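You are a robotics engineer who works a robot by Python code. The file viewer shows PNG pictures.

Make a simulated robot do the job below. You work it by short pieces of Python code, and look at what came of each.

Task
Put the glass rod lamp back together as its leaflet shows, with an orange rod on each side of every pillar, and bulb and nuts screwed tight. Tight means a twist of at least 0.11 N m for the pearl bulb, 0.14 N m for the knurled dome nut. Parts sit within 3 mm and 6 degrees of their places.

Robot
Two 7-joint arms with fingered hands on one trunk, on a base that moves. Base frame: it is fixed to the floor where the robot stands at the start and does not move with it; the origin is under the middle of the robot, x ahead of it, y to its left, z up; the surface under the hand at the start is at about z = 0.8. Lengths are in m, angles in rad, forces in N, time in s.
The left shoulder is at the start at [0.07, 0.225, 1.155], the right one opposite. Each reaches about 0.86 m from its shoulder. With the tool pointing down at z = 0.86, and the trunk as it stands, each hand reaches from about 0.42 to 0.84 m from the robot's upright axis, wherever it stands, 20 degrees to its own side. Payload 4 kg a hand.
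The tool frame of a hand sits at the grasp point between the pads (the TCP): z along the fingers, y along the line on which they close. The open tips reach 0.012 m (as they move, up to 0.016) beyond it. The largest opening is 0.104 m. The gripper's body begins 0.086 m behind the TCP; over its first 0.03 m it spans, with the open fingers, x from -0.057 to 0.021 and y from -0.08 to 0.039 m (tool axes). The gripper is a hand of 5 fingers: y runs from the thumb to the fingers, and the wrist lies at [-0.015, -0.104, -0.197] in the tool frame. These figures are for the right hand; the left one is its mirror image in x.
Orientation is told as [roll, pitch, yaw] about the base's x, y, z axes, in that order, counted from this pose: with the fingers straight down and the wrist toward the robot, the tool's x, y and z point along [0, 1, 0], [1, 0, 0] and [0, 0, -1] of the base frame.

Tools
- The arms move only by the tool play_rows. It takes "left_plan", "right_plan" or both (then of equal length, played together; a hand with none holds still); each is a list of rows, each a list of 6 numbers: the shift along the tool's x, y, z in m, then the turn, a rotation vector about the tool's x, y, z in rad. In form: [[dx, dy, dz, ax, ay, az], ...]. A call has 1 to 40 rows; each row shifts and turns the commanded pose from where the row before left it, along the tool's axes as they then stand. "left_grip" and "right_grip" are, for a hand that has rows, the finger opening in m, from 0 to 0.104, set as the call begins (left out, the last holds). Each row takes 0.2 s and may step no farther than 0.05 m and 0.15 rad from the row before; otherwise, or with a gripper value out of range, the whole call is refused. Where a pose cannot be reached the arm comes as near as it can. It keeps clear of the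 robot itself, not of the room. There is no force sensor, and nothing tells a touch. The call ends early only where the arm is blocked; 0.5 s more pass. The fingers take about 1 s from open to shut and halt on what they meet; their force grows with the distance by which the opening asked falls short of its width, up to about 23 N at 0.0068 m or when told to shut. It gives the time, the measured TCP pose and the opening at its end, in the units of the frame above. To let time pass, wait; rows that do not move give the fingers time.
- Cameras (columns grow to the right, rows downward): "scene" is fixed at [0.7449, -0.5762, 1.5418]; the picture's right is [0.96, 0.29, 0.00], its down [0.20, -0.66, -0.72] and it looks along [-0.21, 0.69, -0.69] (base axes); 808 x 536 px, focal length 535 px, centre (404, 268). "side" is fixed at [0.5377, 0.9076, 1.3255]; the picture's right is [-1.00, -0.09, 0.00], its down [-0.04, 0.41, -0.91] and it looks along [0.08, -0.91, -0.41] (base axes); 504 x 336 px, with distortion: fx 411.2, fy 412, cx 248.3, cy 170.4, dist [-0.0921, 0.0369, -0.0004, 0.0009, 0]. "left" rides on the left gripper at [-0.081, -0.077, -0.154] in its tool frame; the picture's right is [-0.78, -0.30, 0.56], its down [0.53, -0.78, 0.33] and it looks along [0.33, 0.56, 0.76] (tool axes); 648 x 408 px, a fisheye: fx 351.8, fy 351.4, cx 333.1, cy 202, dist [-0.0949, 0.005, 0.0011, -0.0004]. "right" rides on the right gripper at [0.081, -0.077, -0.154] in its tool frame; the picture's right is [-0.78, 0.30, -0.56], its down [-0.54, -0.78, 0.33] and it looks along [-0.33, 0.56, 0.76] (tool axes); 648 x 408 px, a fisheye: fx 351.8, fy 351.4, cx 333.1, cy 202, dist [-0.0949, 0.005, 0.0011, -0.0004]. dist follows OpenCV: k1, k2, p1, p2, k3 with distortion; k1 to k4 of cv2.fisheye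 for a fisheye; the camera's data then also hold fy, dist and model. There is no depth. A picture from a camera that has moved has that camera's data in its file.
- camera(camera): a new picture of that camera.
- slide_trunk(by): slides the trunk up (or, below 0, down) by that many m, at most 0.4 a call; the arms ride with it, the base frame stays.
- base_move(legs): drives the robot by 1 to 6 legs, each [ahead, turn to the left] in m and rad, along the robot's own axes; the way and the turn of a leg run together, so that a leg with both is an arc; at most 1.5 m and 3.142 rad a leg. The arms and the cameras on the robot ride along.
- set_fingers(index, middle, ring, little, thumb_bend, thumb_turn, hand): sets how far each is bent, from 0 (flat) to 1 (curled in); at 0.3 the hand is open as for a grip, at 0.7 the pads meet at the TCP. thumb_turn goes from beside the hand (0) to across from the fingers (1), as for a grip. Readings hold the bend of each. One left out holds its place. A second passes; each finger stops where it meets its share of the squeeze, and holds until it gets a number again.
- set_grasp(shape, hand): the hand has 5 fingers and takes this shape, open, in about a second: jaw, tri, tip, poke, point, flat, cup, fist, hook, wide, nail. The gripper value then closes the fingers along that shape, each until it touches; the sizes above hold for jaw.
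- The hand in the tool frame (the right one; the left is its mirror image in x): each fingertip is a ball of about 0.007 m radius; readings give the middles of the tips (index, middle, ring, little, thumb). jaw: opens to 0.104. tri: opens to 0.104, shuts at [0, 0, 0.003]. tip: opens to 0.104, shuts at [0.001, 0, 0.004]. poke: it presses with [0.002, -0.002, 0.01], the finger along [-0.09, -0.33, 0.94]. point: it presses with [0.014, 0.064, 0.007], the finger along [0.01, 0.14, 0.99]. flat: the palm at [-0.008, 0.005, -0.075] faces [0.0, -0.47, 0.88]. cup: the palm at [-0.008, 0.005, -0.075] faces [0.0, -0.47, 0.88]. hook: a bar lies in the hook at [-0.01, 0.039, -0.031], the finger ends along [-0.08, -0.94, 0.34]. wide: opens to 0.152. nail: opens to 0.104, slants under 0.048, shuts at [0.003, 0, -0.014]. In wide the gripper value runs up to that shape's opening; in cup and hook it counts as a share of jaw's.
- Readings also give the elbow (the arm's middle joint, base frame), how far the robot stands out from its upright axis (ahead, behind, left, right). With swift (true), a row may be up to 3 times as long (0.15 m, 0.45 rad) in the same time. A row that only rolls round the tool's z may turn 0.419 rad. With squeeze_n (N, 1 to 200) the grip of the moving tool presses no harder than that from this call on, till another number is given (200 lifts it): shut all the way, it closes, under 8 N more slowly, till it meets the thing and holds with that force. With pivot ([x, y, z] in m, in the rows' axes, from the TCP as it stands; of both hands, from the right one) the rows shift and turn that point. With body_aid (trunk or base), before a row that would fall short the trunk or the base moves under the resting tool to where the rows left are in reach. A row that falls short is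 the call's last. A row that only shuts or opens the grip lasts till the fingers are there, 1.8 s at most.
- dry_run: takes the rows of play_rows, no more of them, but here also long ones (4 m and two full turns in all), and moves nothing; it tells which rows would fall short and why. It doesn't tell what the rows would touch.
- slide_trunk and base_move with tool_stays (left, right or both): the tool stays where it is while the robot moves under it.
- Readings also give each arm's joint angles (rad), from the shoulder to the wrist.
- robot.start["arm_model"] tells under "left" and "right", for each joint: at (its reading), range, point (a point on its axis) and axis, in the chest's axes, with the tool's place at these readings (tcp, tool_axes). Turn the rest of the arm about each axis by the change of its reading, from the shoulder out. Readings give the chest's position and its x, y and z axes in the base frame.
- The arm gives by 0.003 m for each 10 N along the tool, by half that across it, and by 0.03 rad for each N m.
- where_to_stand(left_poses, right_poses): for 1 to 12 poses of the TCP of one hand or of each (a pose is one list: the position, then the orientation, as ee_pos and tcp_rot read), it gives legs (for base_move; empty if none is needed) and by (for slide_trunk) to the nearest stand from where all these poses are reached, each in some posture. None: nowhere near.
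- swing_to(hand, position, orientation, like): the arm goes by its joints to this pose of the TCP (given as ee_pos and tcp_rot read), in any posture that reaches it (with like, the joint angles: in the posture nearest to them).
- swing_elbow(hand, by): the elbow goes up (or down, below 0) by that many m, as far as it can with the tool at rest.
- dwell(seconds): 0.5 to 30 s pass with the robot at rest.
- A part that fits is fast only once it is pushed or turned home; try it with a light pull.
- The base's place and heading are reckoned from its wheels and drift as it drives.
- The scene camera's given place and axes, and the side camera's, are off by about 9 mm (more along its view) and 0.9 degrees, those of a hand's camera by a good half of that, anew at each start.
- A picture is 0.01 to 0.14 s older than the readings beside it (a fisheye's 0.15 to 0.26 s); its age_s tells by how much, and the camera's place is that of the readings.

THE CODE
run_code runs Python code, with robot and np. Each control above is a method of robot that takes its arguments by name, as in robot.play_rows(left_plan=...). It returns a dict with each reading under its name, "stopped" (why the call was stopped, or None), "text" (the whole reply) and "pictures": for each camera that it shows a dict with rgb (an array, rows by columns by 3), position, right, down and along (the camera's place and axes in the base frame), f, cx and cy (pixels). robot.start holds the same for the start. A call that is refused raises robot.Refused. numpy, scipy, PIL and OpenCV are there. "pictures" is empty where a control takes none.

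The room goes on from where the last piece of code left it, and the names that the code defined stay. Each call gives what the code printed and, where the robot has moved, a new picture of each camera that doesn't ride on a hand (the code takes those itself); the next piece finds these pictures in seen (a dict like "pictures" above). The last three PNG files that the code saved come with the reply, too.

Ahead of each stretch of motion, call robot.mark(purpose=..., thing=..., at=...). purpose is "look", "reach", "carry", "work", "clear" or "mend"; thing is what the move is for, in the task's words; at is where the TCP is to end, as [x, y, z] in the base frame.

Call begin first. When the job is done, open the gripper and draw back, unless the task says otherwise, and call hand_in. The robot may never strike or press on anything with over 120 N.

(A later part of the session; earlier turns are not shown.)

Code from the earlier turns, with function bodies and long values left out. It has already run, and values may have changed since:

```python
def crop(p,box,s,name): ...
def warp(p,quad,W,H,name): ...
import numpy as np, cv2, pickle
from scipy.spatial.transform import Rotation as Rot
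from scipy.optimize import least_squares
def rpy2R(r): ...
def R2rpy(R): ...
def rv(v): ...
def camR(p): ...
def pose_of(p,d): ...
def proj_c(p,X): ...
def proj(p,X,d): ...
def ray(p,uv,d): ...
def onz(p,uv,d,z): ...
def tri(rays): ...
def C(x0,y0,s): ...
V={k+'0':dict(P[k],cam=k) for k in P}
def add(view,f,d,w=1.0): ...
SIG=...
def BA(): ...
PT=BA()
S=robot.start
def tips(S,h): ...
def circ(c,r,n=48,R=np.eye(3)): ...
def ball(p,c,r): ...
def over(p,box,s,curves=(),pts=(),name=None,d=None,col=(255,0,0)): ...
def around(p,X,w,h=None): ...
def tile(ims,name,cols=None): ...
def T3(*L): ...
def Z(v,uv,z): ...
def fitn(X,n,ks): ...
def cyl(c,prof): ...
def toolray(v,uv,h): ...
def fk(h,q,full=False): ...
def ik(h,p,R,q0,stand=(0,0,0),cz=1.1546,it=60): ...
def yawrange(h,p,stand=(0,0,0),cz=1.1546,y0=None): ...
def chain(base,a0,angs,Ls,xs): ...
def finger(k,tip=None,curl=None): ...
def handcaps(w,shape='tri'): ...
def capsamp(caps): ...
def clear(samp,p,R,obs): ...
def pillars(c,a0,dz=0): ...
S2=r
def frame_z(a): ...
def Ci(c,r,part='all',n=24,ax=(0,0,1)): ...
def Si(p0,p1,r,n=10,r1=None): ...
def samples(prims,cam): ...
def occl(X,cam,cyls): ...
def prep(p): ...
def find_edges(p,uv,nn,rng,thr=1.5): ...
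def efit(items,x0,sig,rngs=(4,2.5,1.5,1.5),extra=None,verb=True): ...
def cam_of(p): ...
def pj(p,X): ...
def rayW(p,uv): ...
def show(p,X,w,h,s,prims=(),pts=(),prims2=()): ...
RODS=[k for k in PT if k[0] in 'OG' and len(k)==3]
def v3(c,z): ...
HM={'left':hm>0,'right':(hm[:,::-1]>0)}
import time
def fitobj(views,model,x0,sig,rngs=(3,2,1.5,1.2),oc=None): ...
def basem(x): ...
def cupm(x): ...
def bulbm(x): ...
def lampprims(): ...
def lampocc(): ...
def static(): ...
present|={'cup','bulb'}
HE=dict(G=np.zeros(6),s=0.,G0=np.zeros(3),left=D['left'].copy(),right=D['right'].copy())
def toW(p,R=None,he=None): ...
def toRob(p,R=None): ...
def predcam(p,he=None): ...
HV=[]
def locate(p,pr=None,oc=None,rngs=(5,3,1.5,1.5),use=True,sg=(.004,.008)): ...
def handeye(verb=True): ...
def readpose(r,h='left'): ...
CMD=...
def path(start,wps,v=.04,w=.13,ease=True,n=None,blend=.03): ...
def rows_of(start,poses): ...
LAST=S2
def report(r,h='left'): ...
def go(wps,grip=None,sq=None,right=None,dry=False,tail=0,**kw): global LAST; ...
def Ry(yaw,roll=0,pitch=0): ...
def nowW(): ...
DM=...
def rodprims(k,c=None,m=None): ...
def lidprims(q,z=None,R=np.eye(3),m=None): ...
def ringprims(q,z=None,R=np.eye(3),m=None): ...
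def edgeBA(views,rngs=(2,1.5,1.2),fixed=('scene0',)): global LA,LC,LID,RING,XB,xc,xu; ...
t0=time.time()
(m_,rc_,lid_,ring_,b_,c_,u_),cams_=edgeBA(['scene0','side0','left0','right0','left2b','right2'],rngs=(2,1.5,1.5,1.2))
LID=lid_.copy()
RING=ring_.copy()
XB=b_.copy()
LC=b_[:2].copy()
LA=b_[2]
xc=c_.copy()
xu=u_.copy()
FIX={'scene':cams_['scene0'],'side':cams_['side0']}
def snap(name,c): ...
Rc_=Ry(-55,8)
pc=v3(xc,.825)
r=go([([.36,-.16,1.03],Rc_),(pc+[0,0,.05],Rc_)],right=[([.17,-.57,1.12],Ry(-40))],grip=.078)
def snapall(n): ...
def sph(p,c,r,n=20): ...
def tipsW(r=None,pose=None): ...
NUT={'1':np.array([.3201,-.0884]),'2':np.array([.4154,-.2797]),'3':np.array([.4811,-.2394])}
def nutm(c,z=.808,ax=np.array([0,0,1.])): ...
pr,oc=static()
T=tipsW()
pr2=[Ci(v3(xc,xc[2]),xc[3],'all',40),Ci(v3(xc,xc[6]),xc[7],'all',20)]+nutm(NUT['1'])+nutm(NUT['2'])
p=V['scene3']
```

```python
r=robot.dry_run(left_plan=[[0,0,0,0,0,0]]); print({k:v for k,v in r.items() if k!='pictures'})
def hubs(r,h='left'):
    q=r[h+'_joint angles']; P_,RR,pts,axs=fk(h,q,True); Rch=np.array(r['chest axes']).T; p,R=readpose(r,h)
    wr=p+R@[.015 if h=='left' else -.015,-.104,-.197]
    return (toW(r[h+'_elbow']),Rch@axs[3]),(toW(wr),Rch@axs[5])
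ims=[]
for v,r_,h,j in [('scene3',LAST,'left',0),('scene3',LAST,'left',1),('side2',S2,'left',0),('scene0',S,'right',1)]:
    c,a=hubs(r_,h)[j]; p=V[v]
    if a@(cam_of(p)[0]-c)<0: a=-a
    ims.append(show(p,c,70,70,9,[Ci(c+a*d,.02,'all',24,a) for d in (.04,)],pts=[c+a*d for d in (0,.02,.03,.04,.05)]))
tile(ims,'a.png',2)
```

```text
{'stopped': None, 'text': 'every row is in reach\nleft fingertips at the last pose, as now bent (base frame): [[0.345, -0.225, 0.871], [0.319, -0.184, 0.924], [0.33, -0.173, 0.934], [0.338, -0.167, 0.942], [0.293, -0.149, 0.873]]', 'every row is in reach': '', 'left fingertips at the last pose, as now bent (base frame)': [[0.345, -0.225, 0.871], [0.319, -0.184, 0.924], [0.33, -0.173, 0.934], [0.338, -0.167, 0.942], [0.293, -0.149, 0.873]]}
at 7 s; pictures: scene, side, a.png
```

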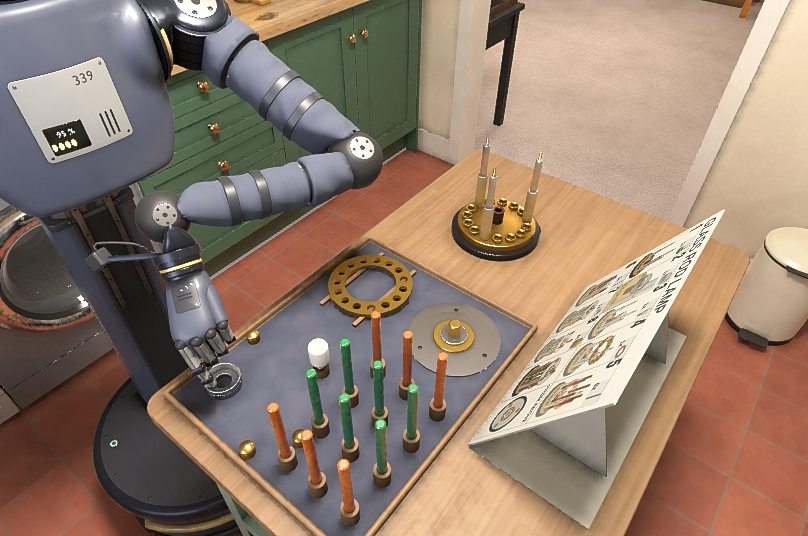

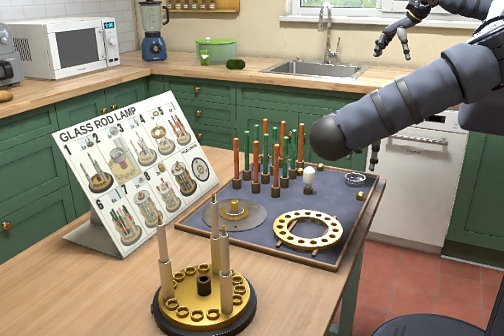

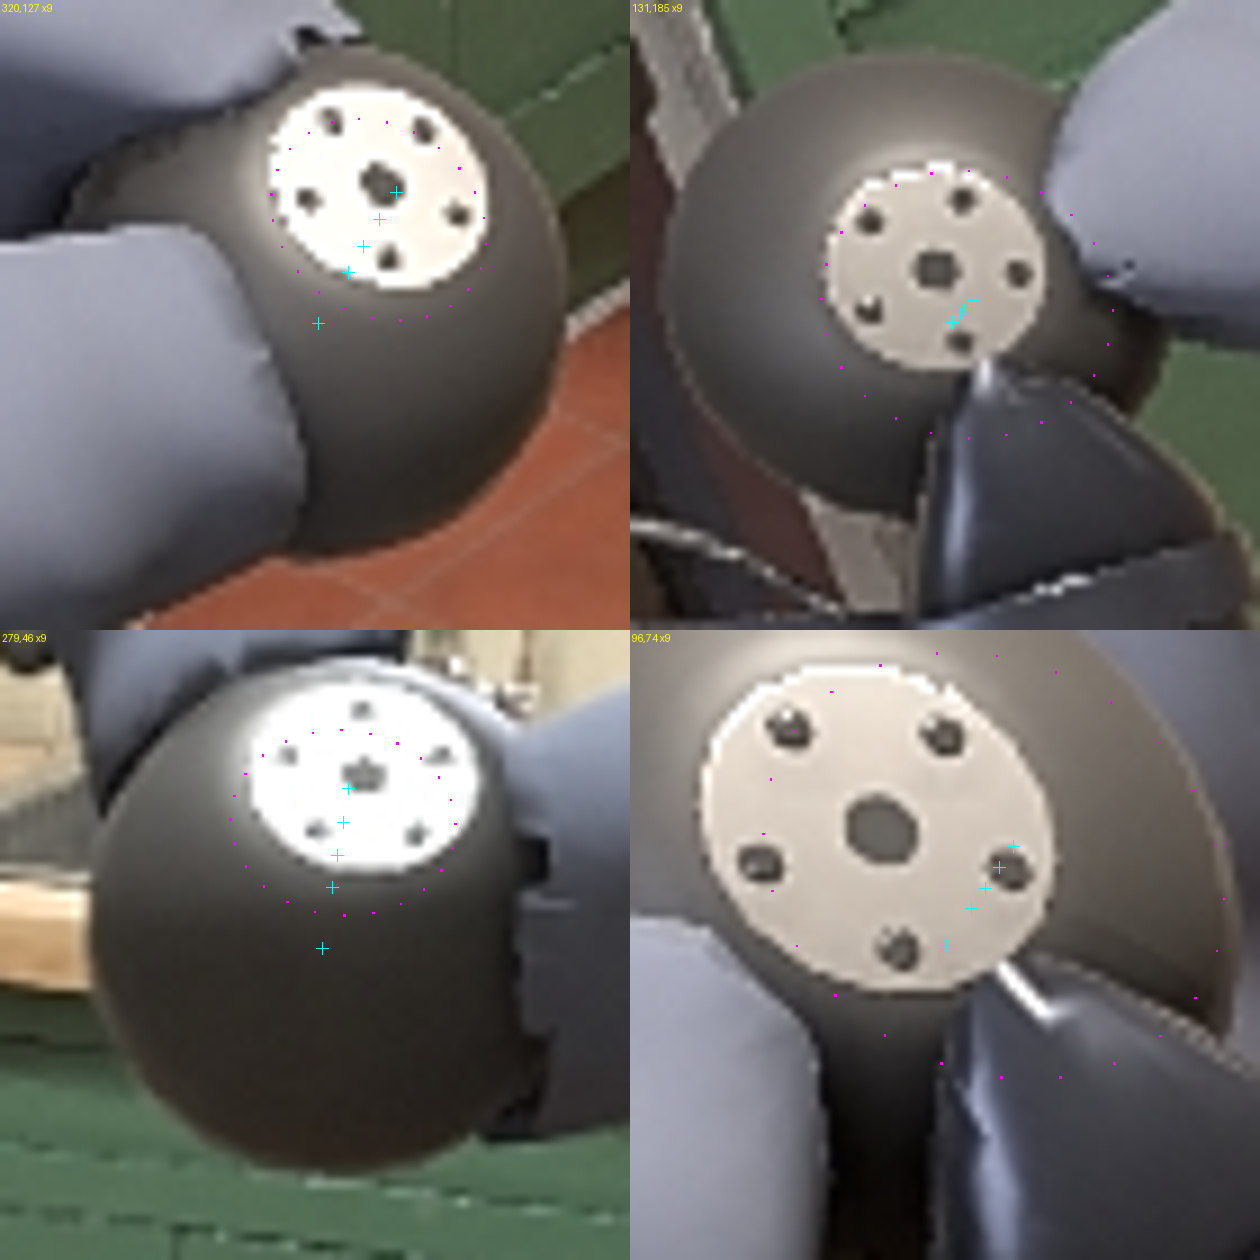

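```python
def hubsR(r,h='left'):
    q=r[h+'_joint angles']; P_,RR,pts,axs=fk(h,q,True); Rch=np.array(r['chest axes']).T; p,R=readpose(r,h)
    return (np.array(r[h+'_elbow']),Rch@axs[3]),(p+R@[.015 if h=='left' else -.015,-.104,-.197],Rch@axs[5])
HUB=[]
def addhub(v,r,h,j,uv):
    c,a=hubsR(r,h)[j]; p=V[v]
    if a@(cam_of(p)[0]-c)<0: a=-a
    HUB.append((p,c,a,j,np.array(uv)))
addhub('scene3',LAST,'left',0,(362.2,147.4)); addhub('scene3',LAST,'left',1,(165.0,214.9)); addhub('side2',S2,'left',0,(319.4,62.1))
TIPOBS=[(np.array([-0.0003,0.0445,0.0043]),np.array([115+778/4,100+422/4]))]
p=V['left3']; pp,RR=readpose(LAST); CT=dict(p,position=RR.T@(p['position']-pp),right=RR.T@p['right'],down=RR.T@p['down'],along=RR.T@p['along']); print(CT['position'],CT['right'],CT['down'],CT['along'])
p=V['left0']; pp,RR=readpose(S); print(RR.T@(p['position']-pp),RR.T@p['right'],RR.T@p['along'])
HE['d']=np.array([.05,.036])
def handeye(verb=True):
    def un(x): return dict(G=x[:6],s=x[6],G0=x[7:10],left=x[10:16],right=x[16:22],d=x[22:24])
    Ls=[np.linalg.cholesky(np.linalg.inv(4*p['cov']+np.diag([.0009**2]*3+[.0015**2]*3))).T for p in HV]
    def res(x):
        he=un(x); r=[x[:3]/.02,x[3:6]/[.002,.002,.02],[x[6]/.003],x[7:10]/[.004,.004,.015],x[10:16]/SIG['left'],x[16:22]/SIG['right'],(x[22:24]-[.05,.036])/.004]
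        for p,L_ in zip(HV,Ls):
            c,R=predcam(p,he); r.append(L_@np.r_[p['W'][0]-c,Rot.from_matrix(p['W'][1]@R.T).as_rotvec()])
        for p,c,a,j,uv in HUB: r.append((pj(p,toW(c+a*he['d'][j],None,he))[0]-uv)/1.2)
        for X,uv in TIPOBS: r.append((proj(CT,X,he['left'])[0]-uv)/2.0)
        return np.concatenate(r)
    s=least_squares(res,np.r_[HE['G'],HE['s'],HE['G0'],HE['left'],HE['right'],HE['d']],x_scale=1e-3,loss='soft_l1'); HE.update(un(s.x))
    sd=un(np.sqrt(np.diag(np.linalg.inv(s.jac.T@s.jac))))
    if verb:
        for k in ['G','s','left','d']: print(k,np.round(HE[k],4),'+-',np.round(sd[k],4))
        for p in HV[-5:]:
            c,R=predcam(p); print('  res',p['cam'],np.round(1000*np.r_[p['W'][0]-c,Rot.from_matrix(p['W'][1]@R.T).as_rotvec()],1))
        print('  hubs',[np.round(pj(p,toW(c+a*HE['d'][j]))[0]-uv,1) for p,c,a,j,uv in HUB],'tips',[np.round(proj(CT,X,HE['left'])[0]-uv,1) for X,uv in TIPOBS])
hm=np.zeros((408,648),np.uint8)
cv2.fillPoly(hm,[np.array([[0,250],[80,235],[130,175],[205,135],[240,138],[325,165],[340,240],[330,300],[385,335],[385,395],[265,372],[190,335],[140,408],[0,408]])],1); HM['left']=hm>0
p=V['left3']; pr,oc=static(); print(locate(p,pr+[Ci(v3(xc,xc[2]),xc[3],'all',30)],oc,rngs=(3,2,1.5)))
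handeye(); print('TCP now',toW(readpose(LAST)[0]),'cup',xc[:2])
```

```text
[-0.0817 -0.0777 -0.153 ] [-0.7755 -0.2983  0.5565] [ 0.5367 -0.7757  0.3321] [0.3326 0.5562 0.7616]
[-0.0801 -0.0785 -0.1543] [-0.7757 -0.2978  0.5565] [0.3319 0.5574 0.761 ]
  fit [(158, 0.28)]
(array([-0.0016, -0.0025,  0.0026,  0.0066,  0.006 ,  0.0048]), array([0.0001, 0.0002, 0.0005, 0.0008, 0.0011, 0.0007]))
G [-0.006   0.0037  0.0022 -0.0006 -0.0001  0.0099] +- [0.0011 0.0013 0.0016 0.0016 0.0017 0.0033]
s 0.0006 +- 0.0023
left [ 0.0028 -0.0012  0.0009  0.0006 -0.0019  0.004 ] +- [0.0011 0.0013 0.0017 0.0031 0.0023 0.0027]
d [0.0484 0.0362] +- [0.0027 0.004 ]
  res left [-2.1 -0.6 -2.3  0.4 -7.1 -0.2]
  res right [-0.1  0.1 -1.1 -0.1  0.9  0.3]
  res left [-0.5  1.4  0.6 -2.  -1.7 -1.4]
  res right [ 0.3 -0.3  1.   0.3 -1.   0.5]
  res left [-0.5 -1.1  1.6  5.1  3.5  3.9]
  hubs [array([-0.2, -0.6]), array([0.8, 1.9]), array([0.2, 0. ])] tips [array([-0.1,  0.7])]
TCP now [ 0.3144 -0.1882  0.8786] cup [ 0.3207 -0.1862]
at 7 s; pictures: none, as the robot has not moved
```

```python
CT['position']=np.array([-.081,-.0775,-.1538])
def camT(): return pose_of(CT,HE['left'])
def tcp_from(p):
    c,R=p['W']; ct,Rt=camT(); RR=R@Rt.T; return c-RR@ct,RR
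handeye(False)
def dryCMD(h='left'):
    r=robot.dry_run(**{h+'_plan':[[0,0,0,0,0,0]]}); T=np.array(r[h+' fingertips at the last pose, as now bent (base frame)'])
    return (T-(CMD[h][0]+np.array(LAST[h+'_fingertips'])@CMD[h][1].T)).mean(0)
print('dry offset',dryCMD())
pt,Rt=tcp_from(V['left3']); print('visual TCP',pt,np.degrees(R2rpy(Rt)),'cmd',nowW()[0],'read',toW(readpose(LAST)[0]),'cam reading',toW(V['left3']['position']-readpose(LAST)[1]@CT['position']))
print({k:v for k,v in robot.camera(camera='left').items() if k!='pictures'})
```

```text
dry offset [-0.001  -0.0007  0.0002]
visual TCP [ 0.3132 -0.1882  0.8796] [  7.8903   0.4335 -54.812 ] cmd [ 0.3173 -0.1863  0.8782] read [ 0.3148 -0.188   0.8791] cam reading [ 0.3142 -0.1882  0.8783]
{'stopped': None, 'text': 'taken', 'taken': ''}
at 7 s; pictures: scene, side
```

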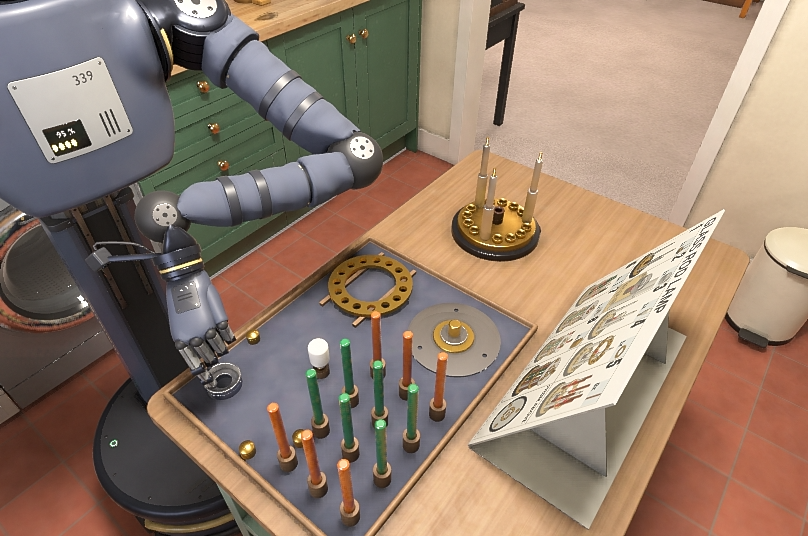

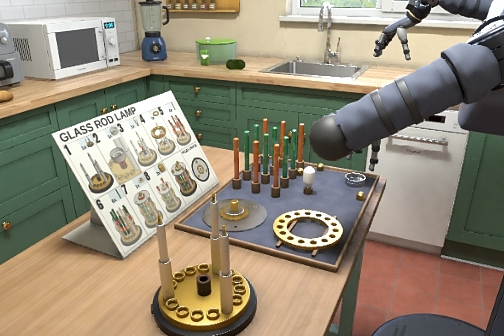

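```python
def setW(pw,Rw=None):
    p,R=toRob(pw,Rw if Rw is not None else nowW()[1]); d=p-CMD['left'][0]; CMD['left']=(p,R); print('  reset by',np.round(d*1000,1))
setW([.3138,-.1882,.879])
Rc_=Ry(-55,8); pc=v3(xc,.8215)-Rc_@[0,-.0005,.004]
r=go([(pc+[0,0,.03],Rc_),(pc,Rc_)],v=.018)
def grip(w,sq=None,n=1):
    global LAST
    a=dict(left_plan=[[0.]*6]*n,left_grip=w)
    if sq: a['squeeze_n']=sq
    r=robot.play_rows(**a); LAST=r; report(r); print('  tips',r['left_fingertips'],r['left_bend']); return r
time.sleep(.3); p=snap('left4','left'); T=tipsW()
pr,oc=static(); show(p,(330,270),200,220,4,[Ci(v3(xc,xc[2]),xc[3],'all',40)],prims2=[sph(p,t,.007) for t in T[[0,4]]]).save('a.png')
```

```text
reset by [-3.5 -1.9  0.8]
t=8.7 stop=None left W=[ 0.3226 -0.1874  0.8258] rpy=[  7.7   0.1 -55.1] w=0.0767 err=[ 2.1 -0.5  0.4 -1.6  4.8 -1.6] q=[0.941, 0.368, -1.723, 2.075, 0.222, -1.468, 1.251]
at 9 s; pictures: scene, side, a.png
```

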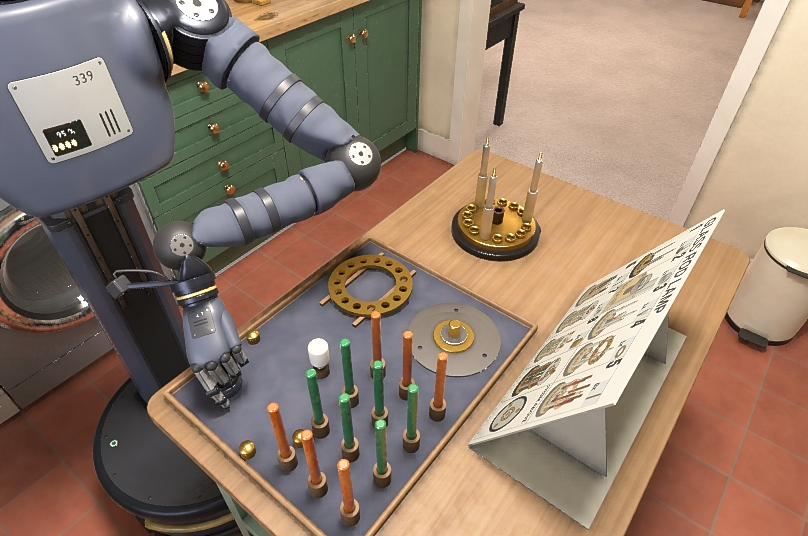

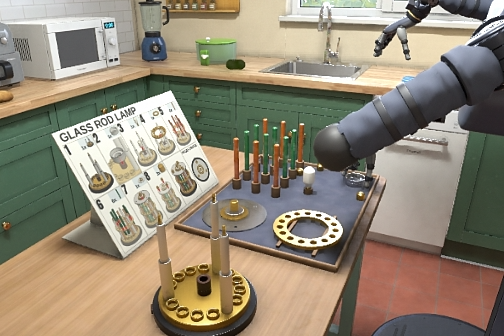

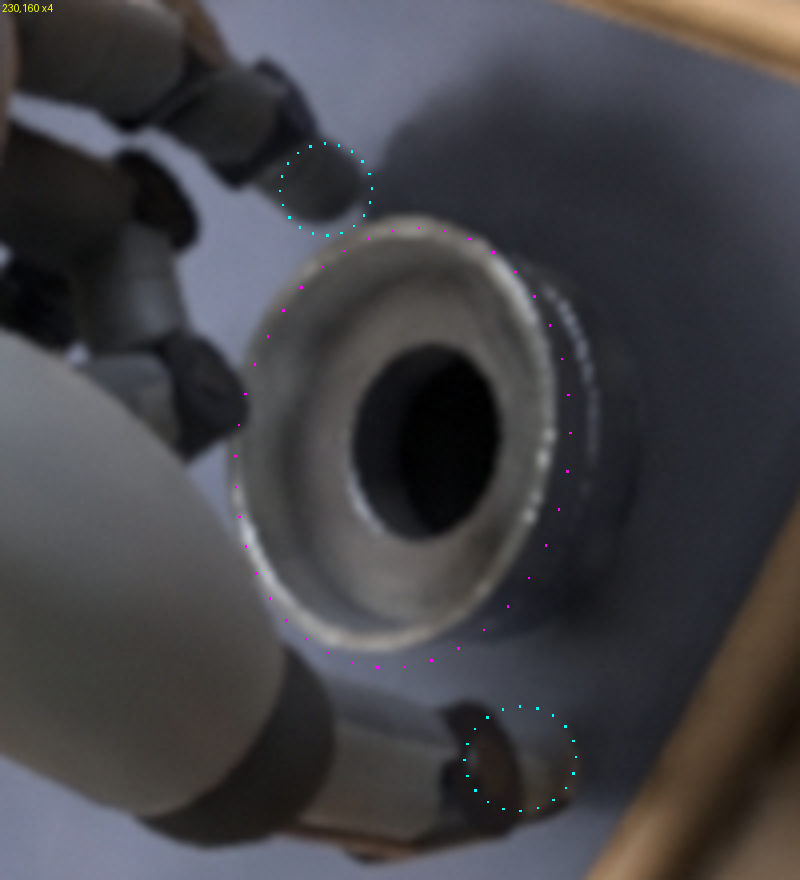

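```python
p=V['left4']; p['mask']=None
cupfull=lambda c,ax=np.array([0,0,1.]):[Ci(c,xc[3],'all',40,ax),Ci(c+(xc[6]-xc[2])*ax,xc[7],'all',20,ax)]
locate(p,cupfull(v3(xc,xc[2])),[],rngs=(5,3,1.5),use=False,sg=(.004,.001))
pt,Rt=tcp_from(p); d=(v3(xc,.8215)-pt)@Rt; print('visual TCP',pt,'cup in tool',d)
show(p,(330,270),200,220,4,cupfull(v3(xc,xc[2])),prims2=[sph(p,t,.007) for t in tipsW(pose=(pt,Rt))[[0,4]]]).save('a.png')
if abs(d[0])<.0015 and abs(d[1])<.003:
    r=grip(0,15)
    time.sleep(.3); p=snap('left5','left'); show(p,(330,270),200,220,4).save('b.png')
```

```text
fit [(59, 0.29)]
visual TCP [ 0.3209 -0.1864  0.8267] cup in tool [-0.0007 -0.0003  0.0051]
t=10.4 stop=None left W=[ 0.3225 -0.1874  0.8258] rpy=[  7.7   0.1 -55.1] w=0.0479 err=[ 2.  -0.5  0.4 -1.6  4.8 -1.6] q=[0.941, 0.368, -1.723, 2.075, 0.222, -1.468, 1.253]
  tips [[-0.0003, 0.0298, 0.0041], [0.0098, -0.0032, -0.0515], [0.025, -0.0067, -0.0589], [0.036, -0.0076, -0.0664], [-0.0003, -0.0343, 0.0028]] [0.52, 0.96, 0.98, 0.99, 0.51, 1.0]
at 10 s; pictures: scene, side, a.png, b.png
```

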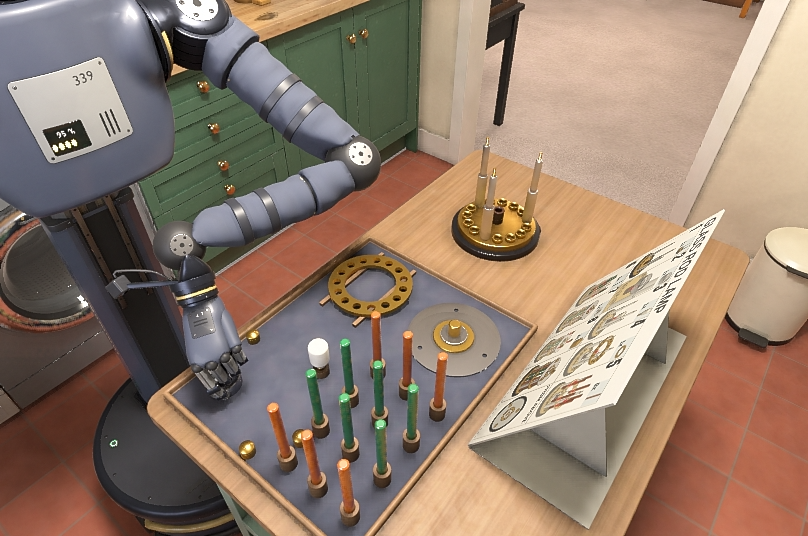

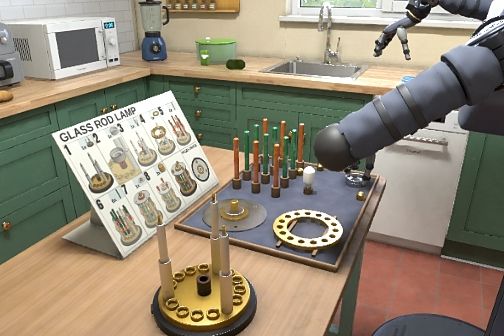

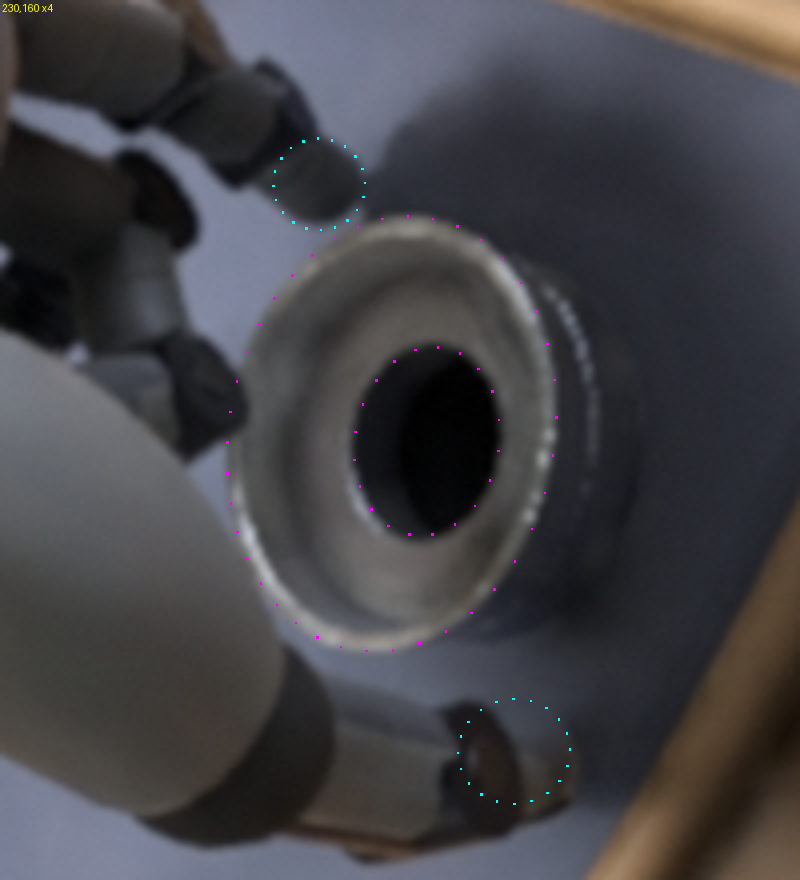

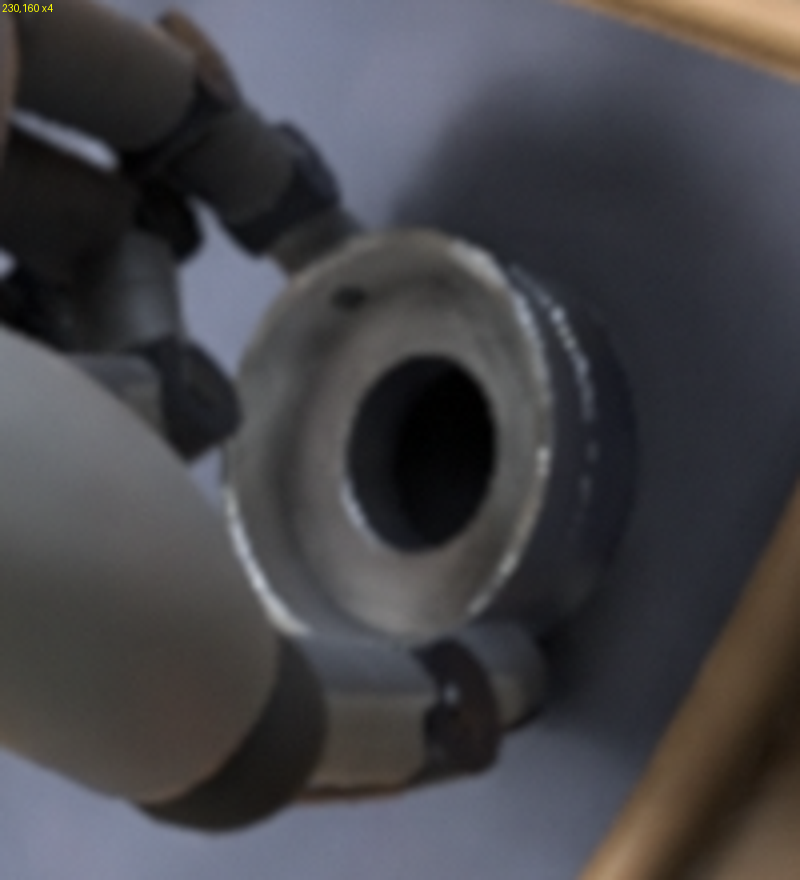

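```python
setW([.3215,-.1868,.8262]); present.discard('cup')
Rl=Ry(16,8); off=np.array([-.0005,-.002,.004])
pl=lambda z:v3(LC,z)-Rl@off
robot.mark(purpose='carry',thing='reflector cup',at=[float(a) for a in toRob(pl(.8465))])
wps=[(pc+[0,0,.05],Rc_,.025),([.37,-.08,.99],Ry(-45,8)),([.55,.24,1.06],Ry(5,8)),(pl(1.055),Rl),(pl(.96),Rl,.03)]
r=go(wps); time.sleep(.4); snapall('6')
p=V['left6']; crop(p,(0,0,648,408),2,'a.png')
print(r['left_elbow'])
```

```text
reset by [1.  0.1 0.7]
t=12.3 stop=None left W=[ 0.372  -0.0831  0.9803] rpy=[  7.8   0.2 -45.1] w=0.0475 err=[ -304.2  -422.9    16.1    -3.3     5.3 -1066.7] q=[1.126, 0.677, -1.407, 2.512, 0.6, -1.761, 1.26]
[0.4667, 0.2293, 1.1166]
at 12 s; pictures: scene, side, a.png
```

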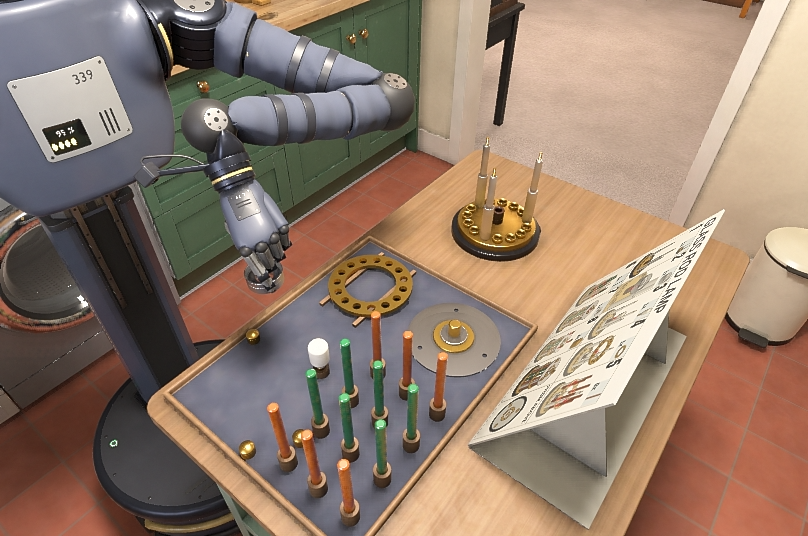

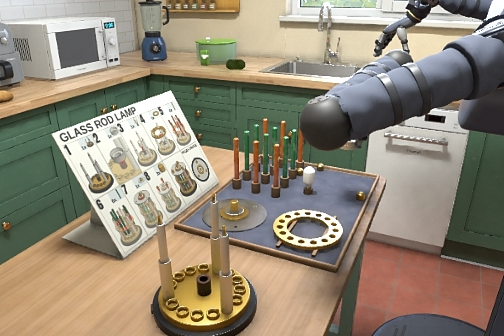

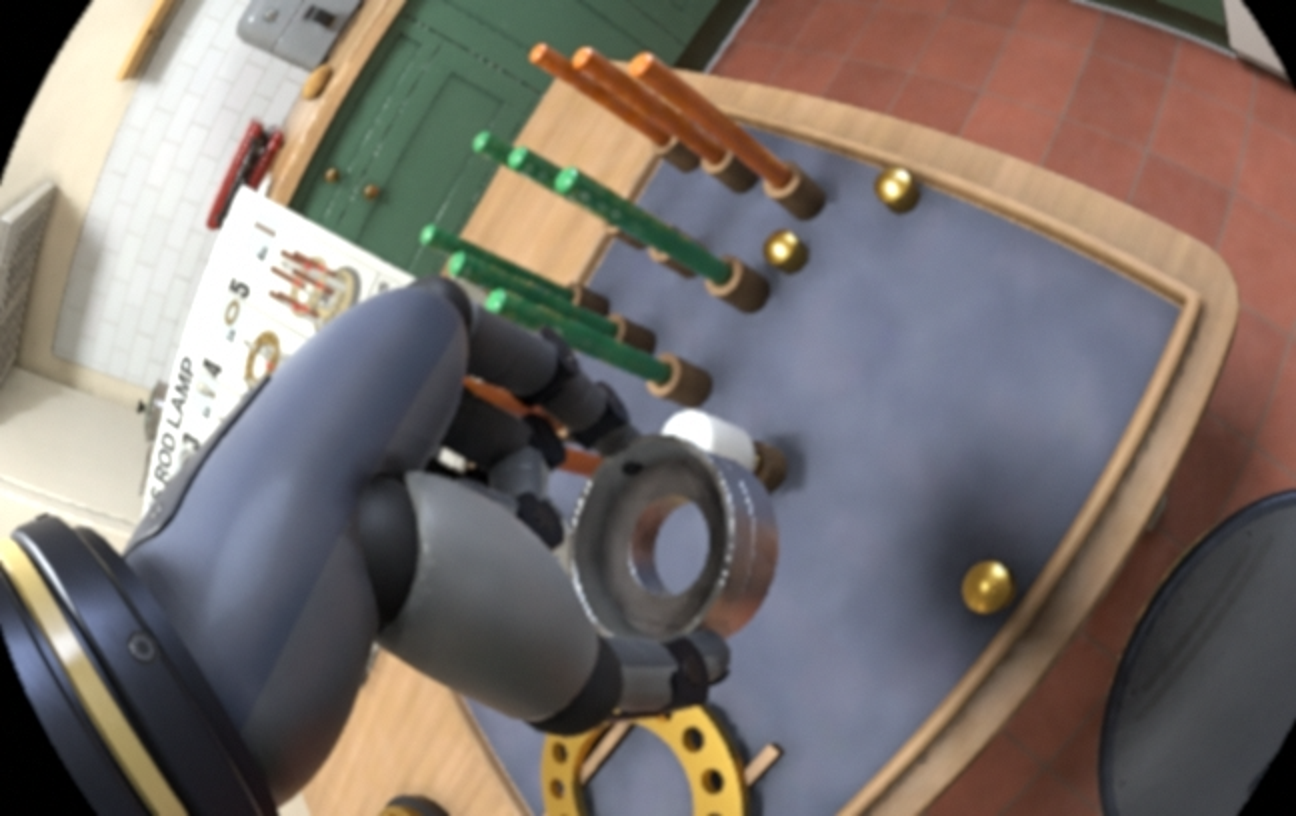

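```python
print(r['text'][:600])
CMD['left']=readpose(r); print(dryCMD())
p=V['left6']; print(locate(p,rngs=(5,3,1.5))); handeye()
pt,Rt=tcp_from(p); print(pt)
def cupheld(x):
    ax=np.array([x[3],x[4],1.]); ax/=np.linalg.norm(ax); c=x[:3]
    return [Ci(c+.0078*ax,xc[3],'all',40,ax),Ci(c-.0023*ax,xc[7],'all',20,ax),Ci(c-.0135*ax,xc[7],'far',10,ax),Ci(c-.0125*ax,.0275,'near',16,ax)]
c0=pt+Rt@[0,-.002,.004]; q=dict(p,mask=None); V['tmp']=q
best=None
for t in (10,18,26):
    ax=rv(Rt[:,1]*np.radians(t))@[0,0,1.]
    x,sd=fitobj(['tmp'],cupheld,[*c0,ax[0]/ax[2],ax[1]/ax[2]],[.002]*3+[.15]*2,rngs=(6,4,2,1.5)); ax=np.array([x[3],x[4],1]); ax/=np.linalg.norm(ax)
    print(t,(x[:3]-pt)@Rt,ax@Rt,np.degrees(np.arccos(ax[2])))
    if t==18: xx=x
tile([show(q,xx[:3],140,140,5,cupheld(xx)),show(V['scene6'],xx[:3],70,70,10,cupheld(xx))],'a.png')
```

```text
clock: 12.3
left_ee_pos: [0.3765, -0.0852, 0.9775]
left_tcp_rot: [0.136, 0.004, -0.798]
left_gripper_width: 0.0475
left_shape: tip
left_bend: [0.52, 1.0, 1.0, 1.0, 0.51, 1.0]
left_fingertips: [[-0.0003, 0.0298, 0.0041], [0.0092, -0.0023, -0.0591], [0.0249, -0.0052, -0.0658], [0.0375, -0.0052, -0.0702], [-0.0003, -0.0343, 0.0028]]
left_joint angles: [1.126, 0.677, -1.407, 2.512, 0.6, -1.761, 1.26]
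left_elbow: [0.4667, 0.2293, 1.1166]
left hand out of reach, approached as far as the arm can: row 7 (row 7: joint 4 at its end (1 is at the shoulder); short by 0.019 m and 0.035 rad)
right_ee_pos: [0
[-0.0008 -0.     -0.0015]
  fit [(209, 0.2)]
(array([ 0.0008,  0.0032, -0.0009, -0.0039, -0.0007, -0.0019]), array([0.0003, 0.0003, 0.0004, 0.0006, 0.0012, 0.0006]))
G [-0.0059  0.0042  0.0029 -0.0008 -0.0002  0.0093] +- [0.0011 0.0013 0.0015 0.0017 0.0016 0.0032]
s 0.0005 +- 0.0023
left [ 0.0034 -0.0007  0.0018  0.0018 -0.0019  0.003 ] +- [0.0011 0.0012 0.0016 0.0029 0.002  0.0026]
d [0.0476 0.0361] +- [0.0028 0.004 ]
  res right [-0.1  0.2 -1.1 -0.   0.8  0.3]
  res left [-0.5  0.6  1.1 -0.4 -0.8 -0.9]
  res right [ 0.2 -0.4  1.   0.4 -0.9  0.7]
  res left [-0.7 -2.2  2.   7.   3.6  4.6]
  res left [ 0.5  2.1 -0.5 -2.  -0.4 -1.1]
  hubs [array([-0.1, -0.9]), array([1. , 1.2]), array([0., 0.])] tips [array([0.6, 0.3])]
[ 0.3712 -0.0831  0.9782]
  fit [(51, 0.52)]
10 [-0.0007 -0.001   0.005 ] [-0.0264  0.004  -0.9996] 9.135631598343553
  fit [(48, 0.44)]
18 [-0.0006 -0.0023  0.0047] [-0.0271 -0.0543 -0.9982] 9.663347581825393
  fit [(36, 0.6)]
26 [-0.0012 -0.0014  0.0061] [-0.2777  0.0692 -0.9582] 24.09906006380024
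at 12 s; pictures: scene, side, a.png
```

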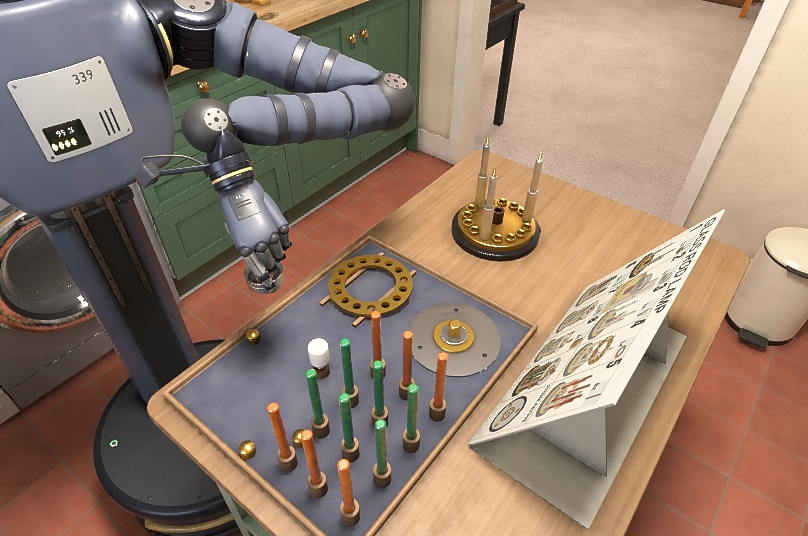

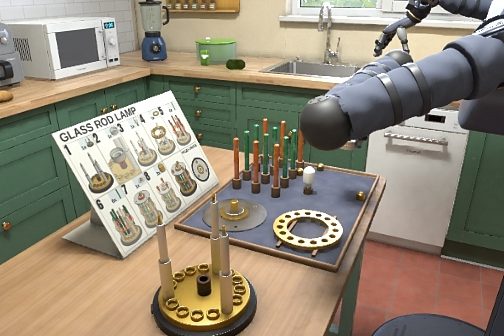

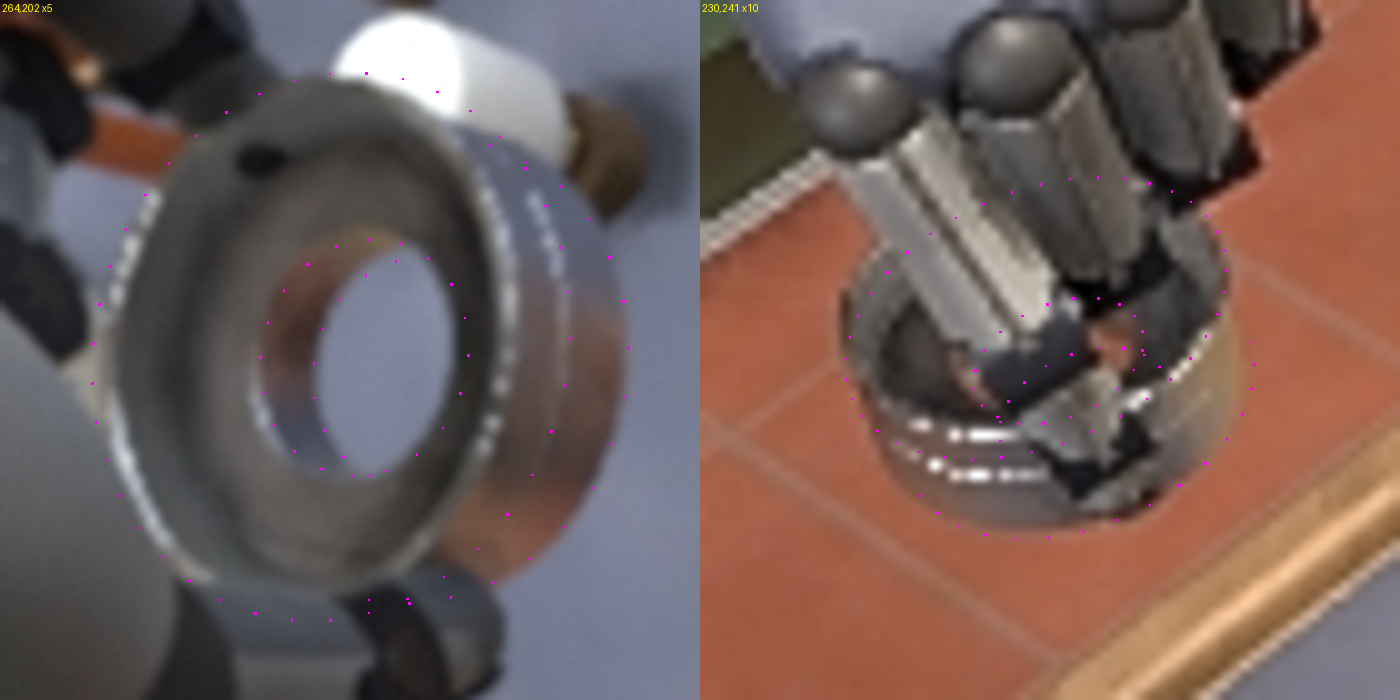

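```python
def fitpts(items,x0,sig):
    """items: (view, fn(x)->prim, pixel list)"""
    def res(x):
        r=[(x-x0)/sig*.5]
        for p,fn,U in items:
            q=fn(x); q=q[:5]+(400,) if q[0]=='c' else q
            uv=pj(p,samples([q],cam_of(p)[0])[0]); U=np.array(U,float)
            i=np.linalg.norm(U[:,None]-uv[None],axis=2).argmin(1); t=uv[(i+1)%len(uv)]-uv[i-1]; t/=np.linalg.norm(t,axis=1)[:,None]
            r.append((U-uv[i])[:,0]*t[:,1]-(U-uv[i])[:,1]*t[:,0])
        return np.concatenate(r)
    x0=np.array(x0,float); sig=np.array(sig,float); s=least_squares(res,x0,x_scale=sig); print('rms',np.sqrt(np.mean(s.fun**2))); return s.x
f=C(264,202,5); g=C(230,241,10)
rim=[f(*a) for a in [(103,370),(345,76),(517,330),(145,205),(138,515),(494,455),(478,155),(200,583)]]
hole=[f(*a) for a in [(251,370),(370,230),(283,285),(283,445)]]
hb=[f(*a) for a in [(315,370),(345,283),(335,450)]]
srim=[g(a-700,b) for a,b in [(840,310),(1230,270),(1190,375),(960,432),(870,385)]]
x=fitpts([(q,lambda x:cupheld(x)[0],rim),(q,lambda x:cupheld(x)[1],hole),(q,lambda x:Ci(cupheld(x)[2][1],xc[7],'all',20,cupheld(x)[2][3]),hb)],xx,[.003]*3+[.2]*2)
ax=np.array([x[3],x[4],1]); ax/=np.linalg.norm(ax); print((x[:3]-pt)@Rt,ax@Rt,np.degrees(np.arccos(ax[2])))
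tile([show(q,x[:3],140,140,4,cupheld(x)),show(V['scene6'],x[:3],70,70,8,cupheld(x))],'a.png')
```

```text
rms 0.7386604320062028
[0.0031 0.0013 0.0084] [ 0.0674 -0.0044 -0.9977] 3.761405560373507
at 12 s; pictures: a.png
```

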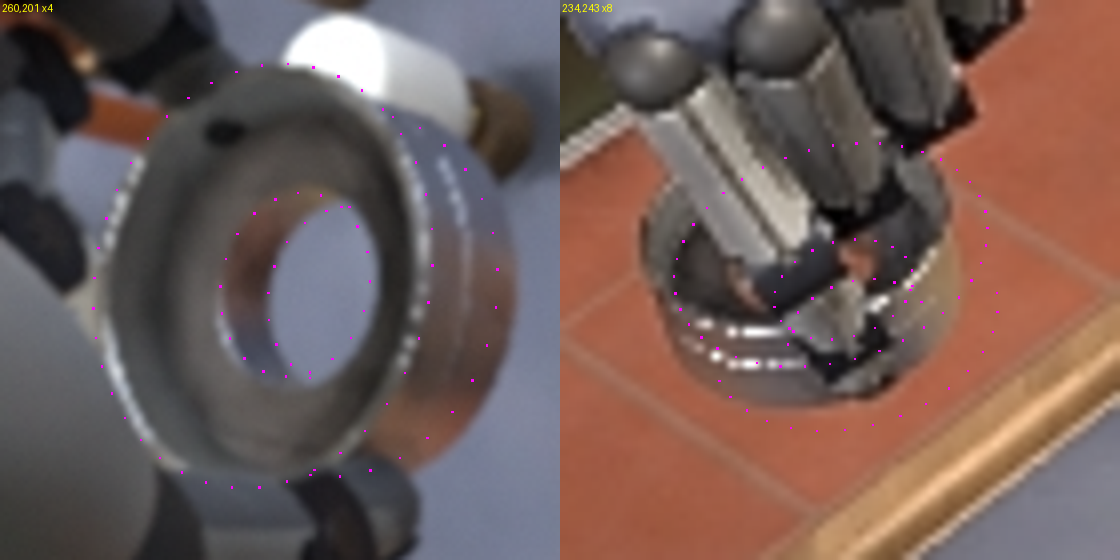

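```python
def axx(x): a=np.array([x[3],x[4],1.]); return a/np.linalg.norm(a)
def cuph(x): 
    a=axx(x); return [Ci(x[:3]+.0078*a,x[5],'all',40,a),Ci(x[:3]+x[7]*a,x[6],'all',20,a),Ci(x[:3]+x[8]*a,x[6],'all',20,a),Ci(x[:3]+(x[8]+.001)*a,x[9],'all',30,a)]
hb2=hb+[f(385,250)]
bot=[f(*a) for a in [(626,350),(605,250),(590,480),(540,555)]]; sbot=[g(a-700,b) for a,b in [(1030,527),(930,492),(1243,380),(1195,465)]]
s6=V['scene6']
x=fitpts([(q,lambda x:cuph(x)[0],rim),(q,lambda x:cuph(x)[1],hole),(q,lambda x:cuph(x)[2],hb2),(q,lambda x:cuph(x)[3],bot),(s6,lambda x:cuph(x)[0],srim),(s6,lambda x:cuph(x)[3],sbot)],[*xx,.029,.0135,-.0023,-.0135,.028],[.003]*3+[.2]*2+[.001]*5)
ax=axx(x); print(x[5:],(x[:3]-pt)@Rt,ax@Rt,np.degrees(np.arccos(ax[2])),ax); XH=x.copy()
tile([show(q,x[:3],140,140,4,cuph(x)),show(V['scene6'],x[:3],70,70,8,cuph(x))],'a.png')
```

```text
rms 0.46225560938960025
[ 0.0288  0.014  -0.0022 -0.0122  0.0286] [-0.0008 -0.0026  0.0021] [ 0.1119 -0.0044 -0.9937] 1.2117775108057598 [-0.0173 -0.0122  0.9998]
at 12 s; pictures: a.png
```

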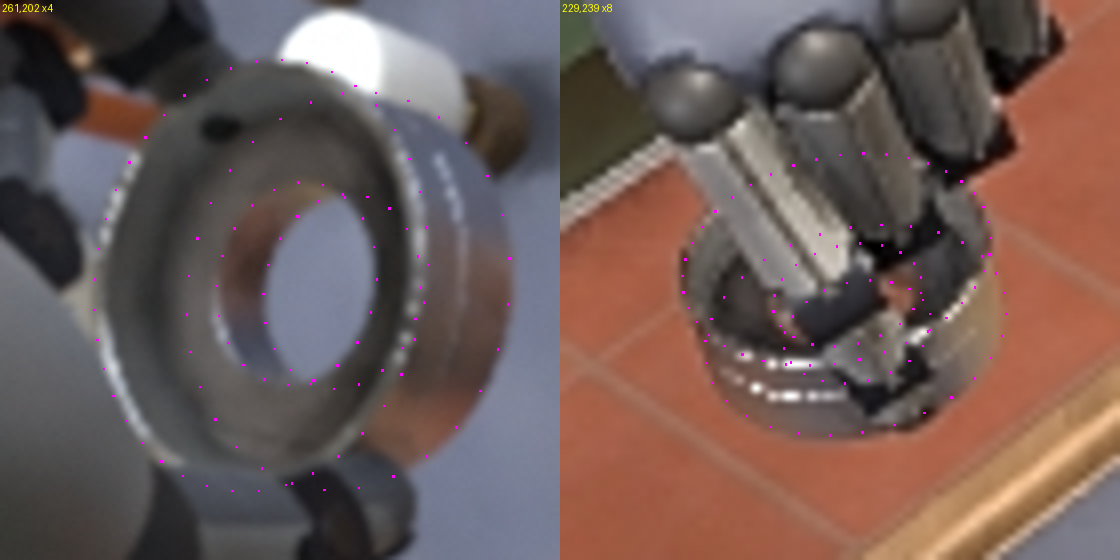

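```python
def go(wps,grip=None,sq=None,right=None,dry=False,tail=0,**kw):
    global LAST
    wr=[(*toRob(q[0],q[1]),*q[2:]) for q in wps]; poses=path(CMD['left'],wr,**kw); poses+=[poses[-1]]*tail
    a=dict(left_plan=rows_of(CMD['left'],poses))
    if right is not None:
        pr_=path(CMD['right'],[toRob(*q) for q in right],n=len(poses)); a['right_plan']=rows_of(CMD['right'],pr_)
    t=robot.dry_run(**a)['text']
    if dry: print(len(poses),'rows',t.split('\n')[0][:400]); return poses
    if not t.startswith('every row is in reach'): raise RuntimeError(t)
    if grip is not None: a['left_grip']=grip
    if sq is not None: a['squeeze_n']=sq
    r=robot.play_rows(**a); CMD['left']=poses[-1]
    if right is not None: CMD['right']=pr_[-1]
    LAST=r; report(r)
    if r['stopped'] or 'out of reach' in r['text'] or 'block' in r['text']:
        CMD['left']=readpose(r); raise RuntimeError(r['text'])
    return r
p0,R0_=readpose(LAST); CMD['left']=(p0+[-.0005,0,-.001],R0_)
off=np.array([-.0008,-.0026,.0021])
r=go([([.47,-.0,1.04],Ry(-28,8)),([.60,.24,1.06],Ry(5,8)),(pl(1.05),Rl),(pl(.96),Rl,.03)]); time.sleep(.4); snapall('7')
p=V['left7']; pr,oc=static(); show(p,(380,240),420,330,3,pr).save('a.png')
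print(r['left_elbow'])
```

```text
t=16.4 stop=None left W=[0.6707 0.3469 0.9634] rpy=[ 8.  -0.6 16. ] w=0.0471 err=[-1.6  3.   1.2  3.1 -9.5  0. ] q=[0.956, 1.595, -1.19, 1.749, 0.88, -1.086, 1.089]
[0.3238, 0.4552, 1.2292]
at 16 s; pictures: scene, side, a.png
```

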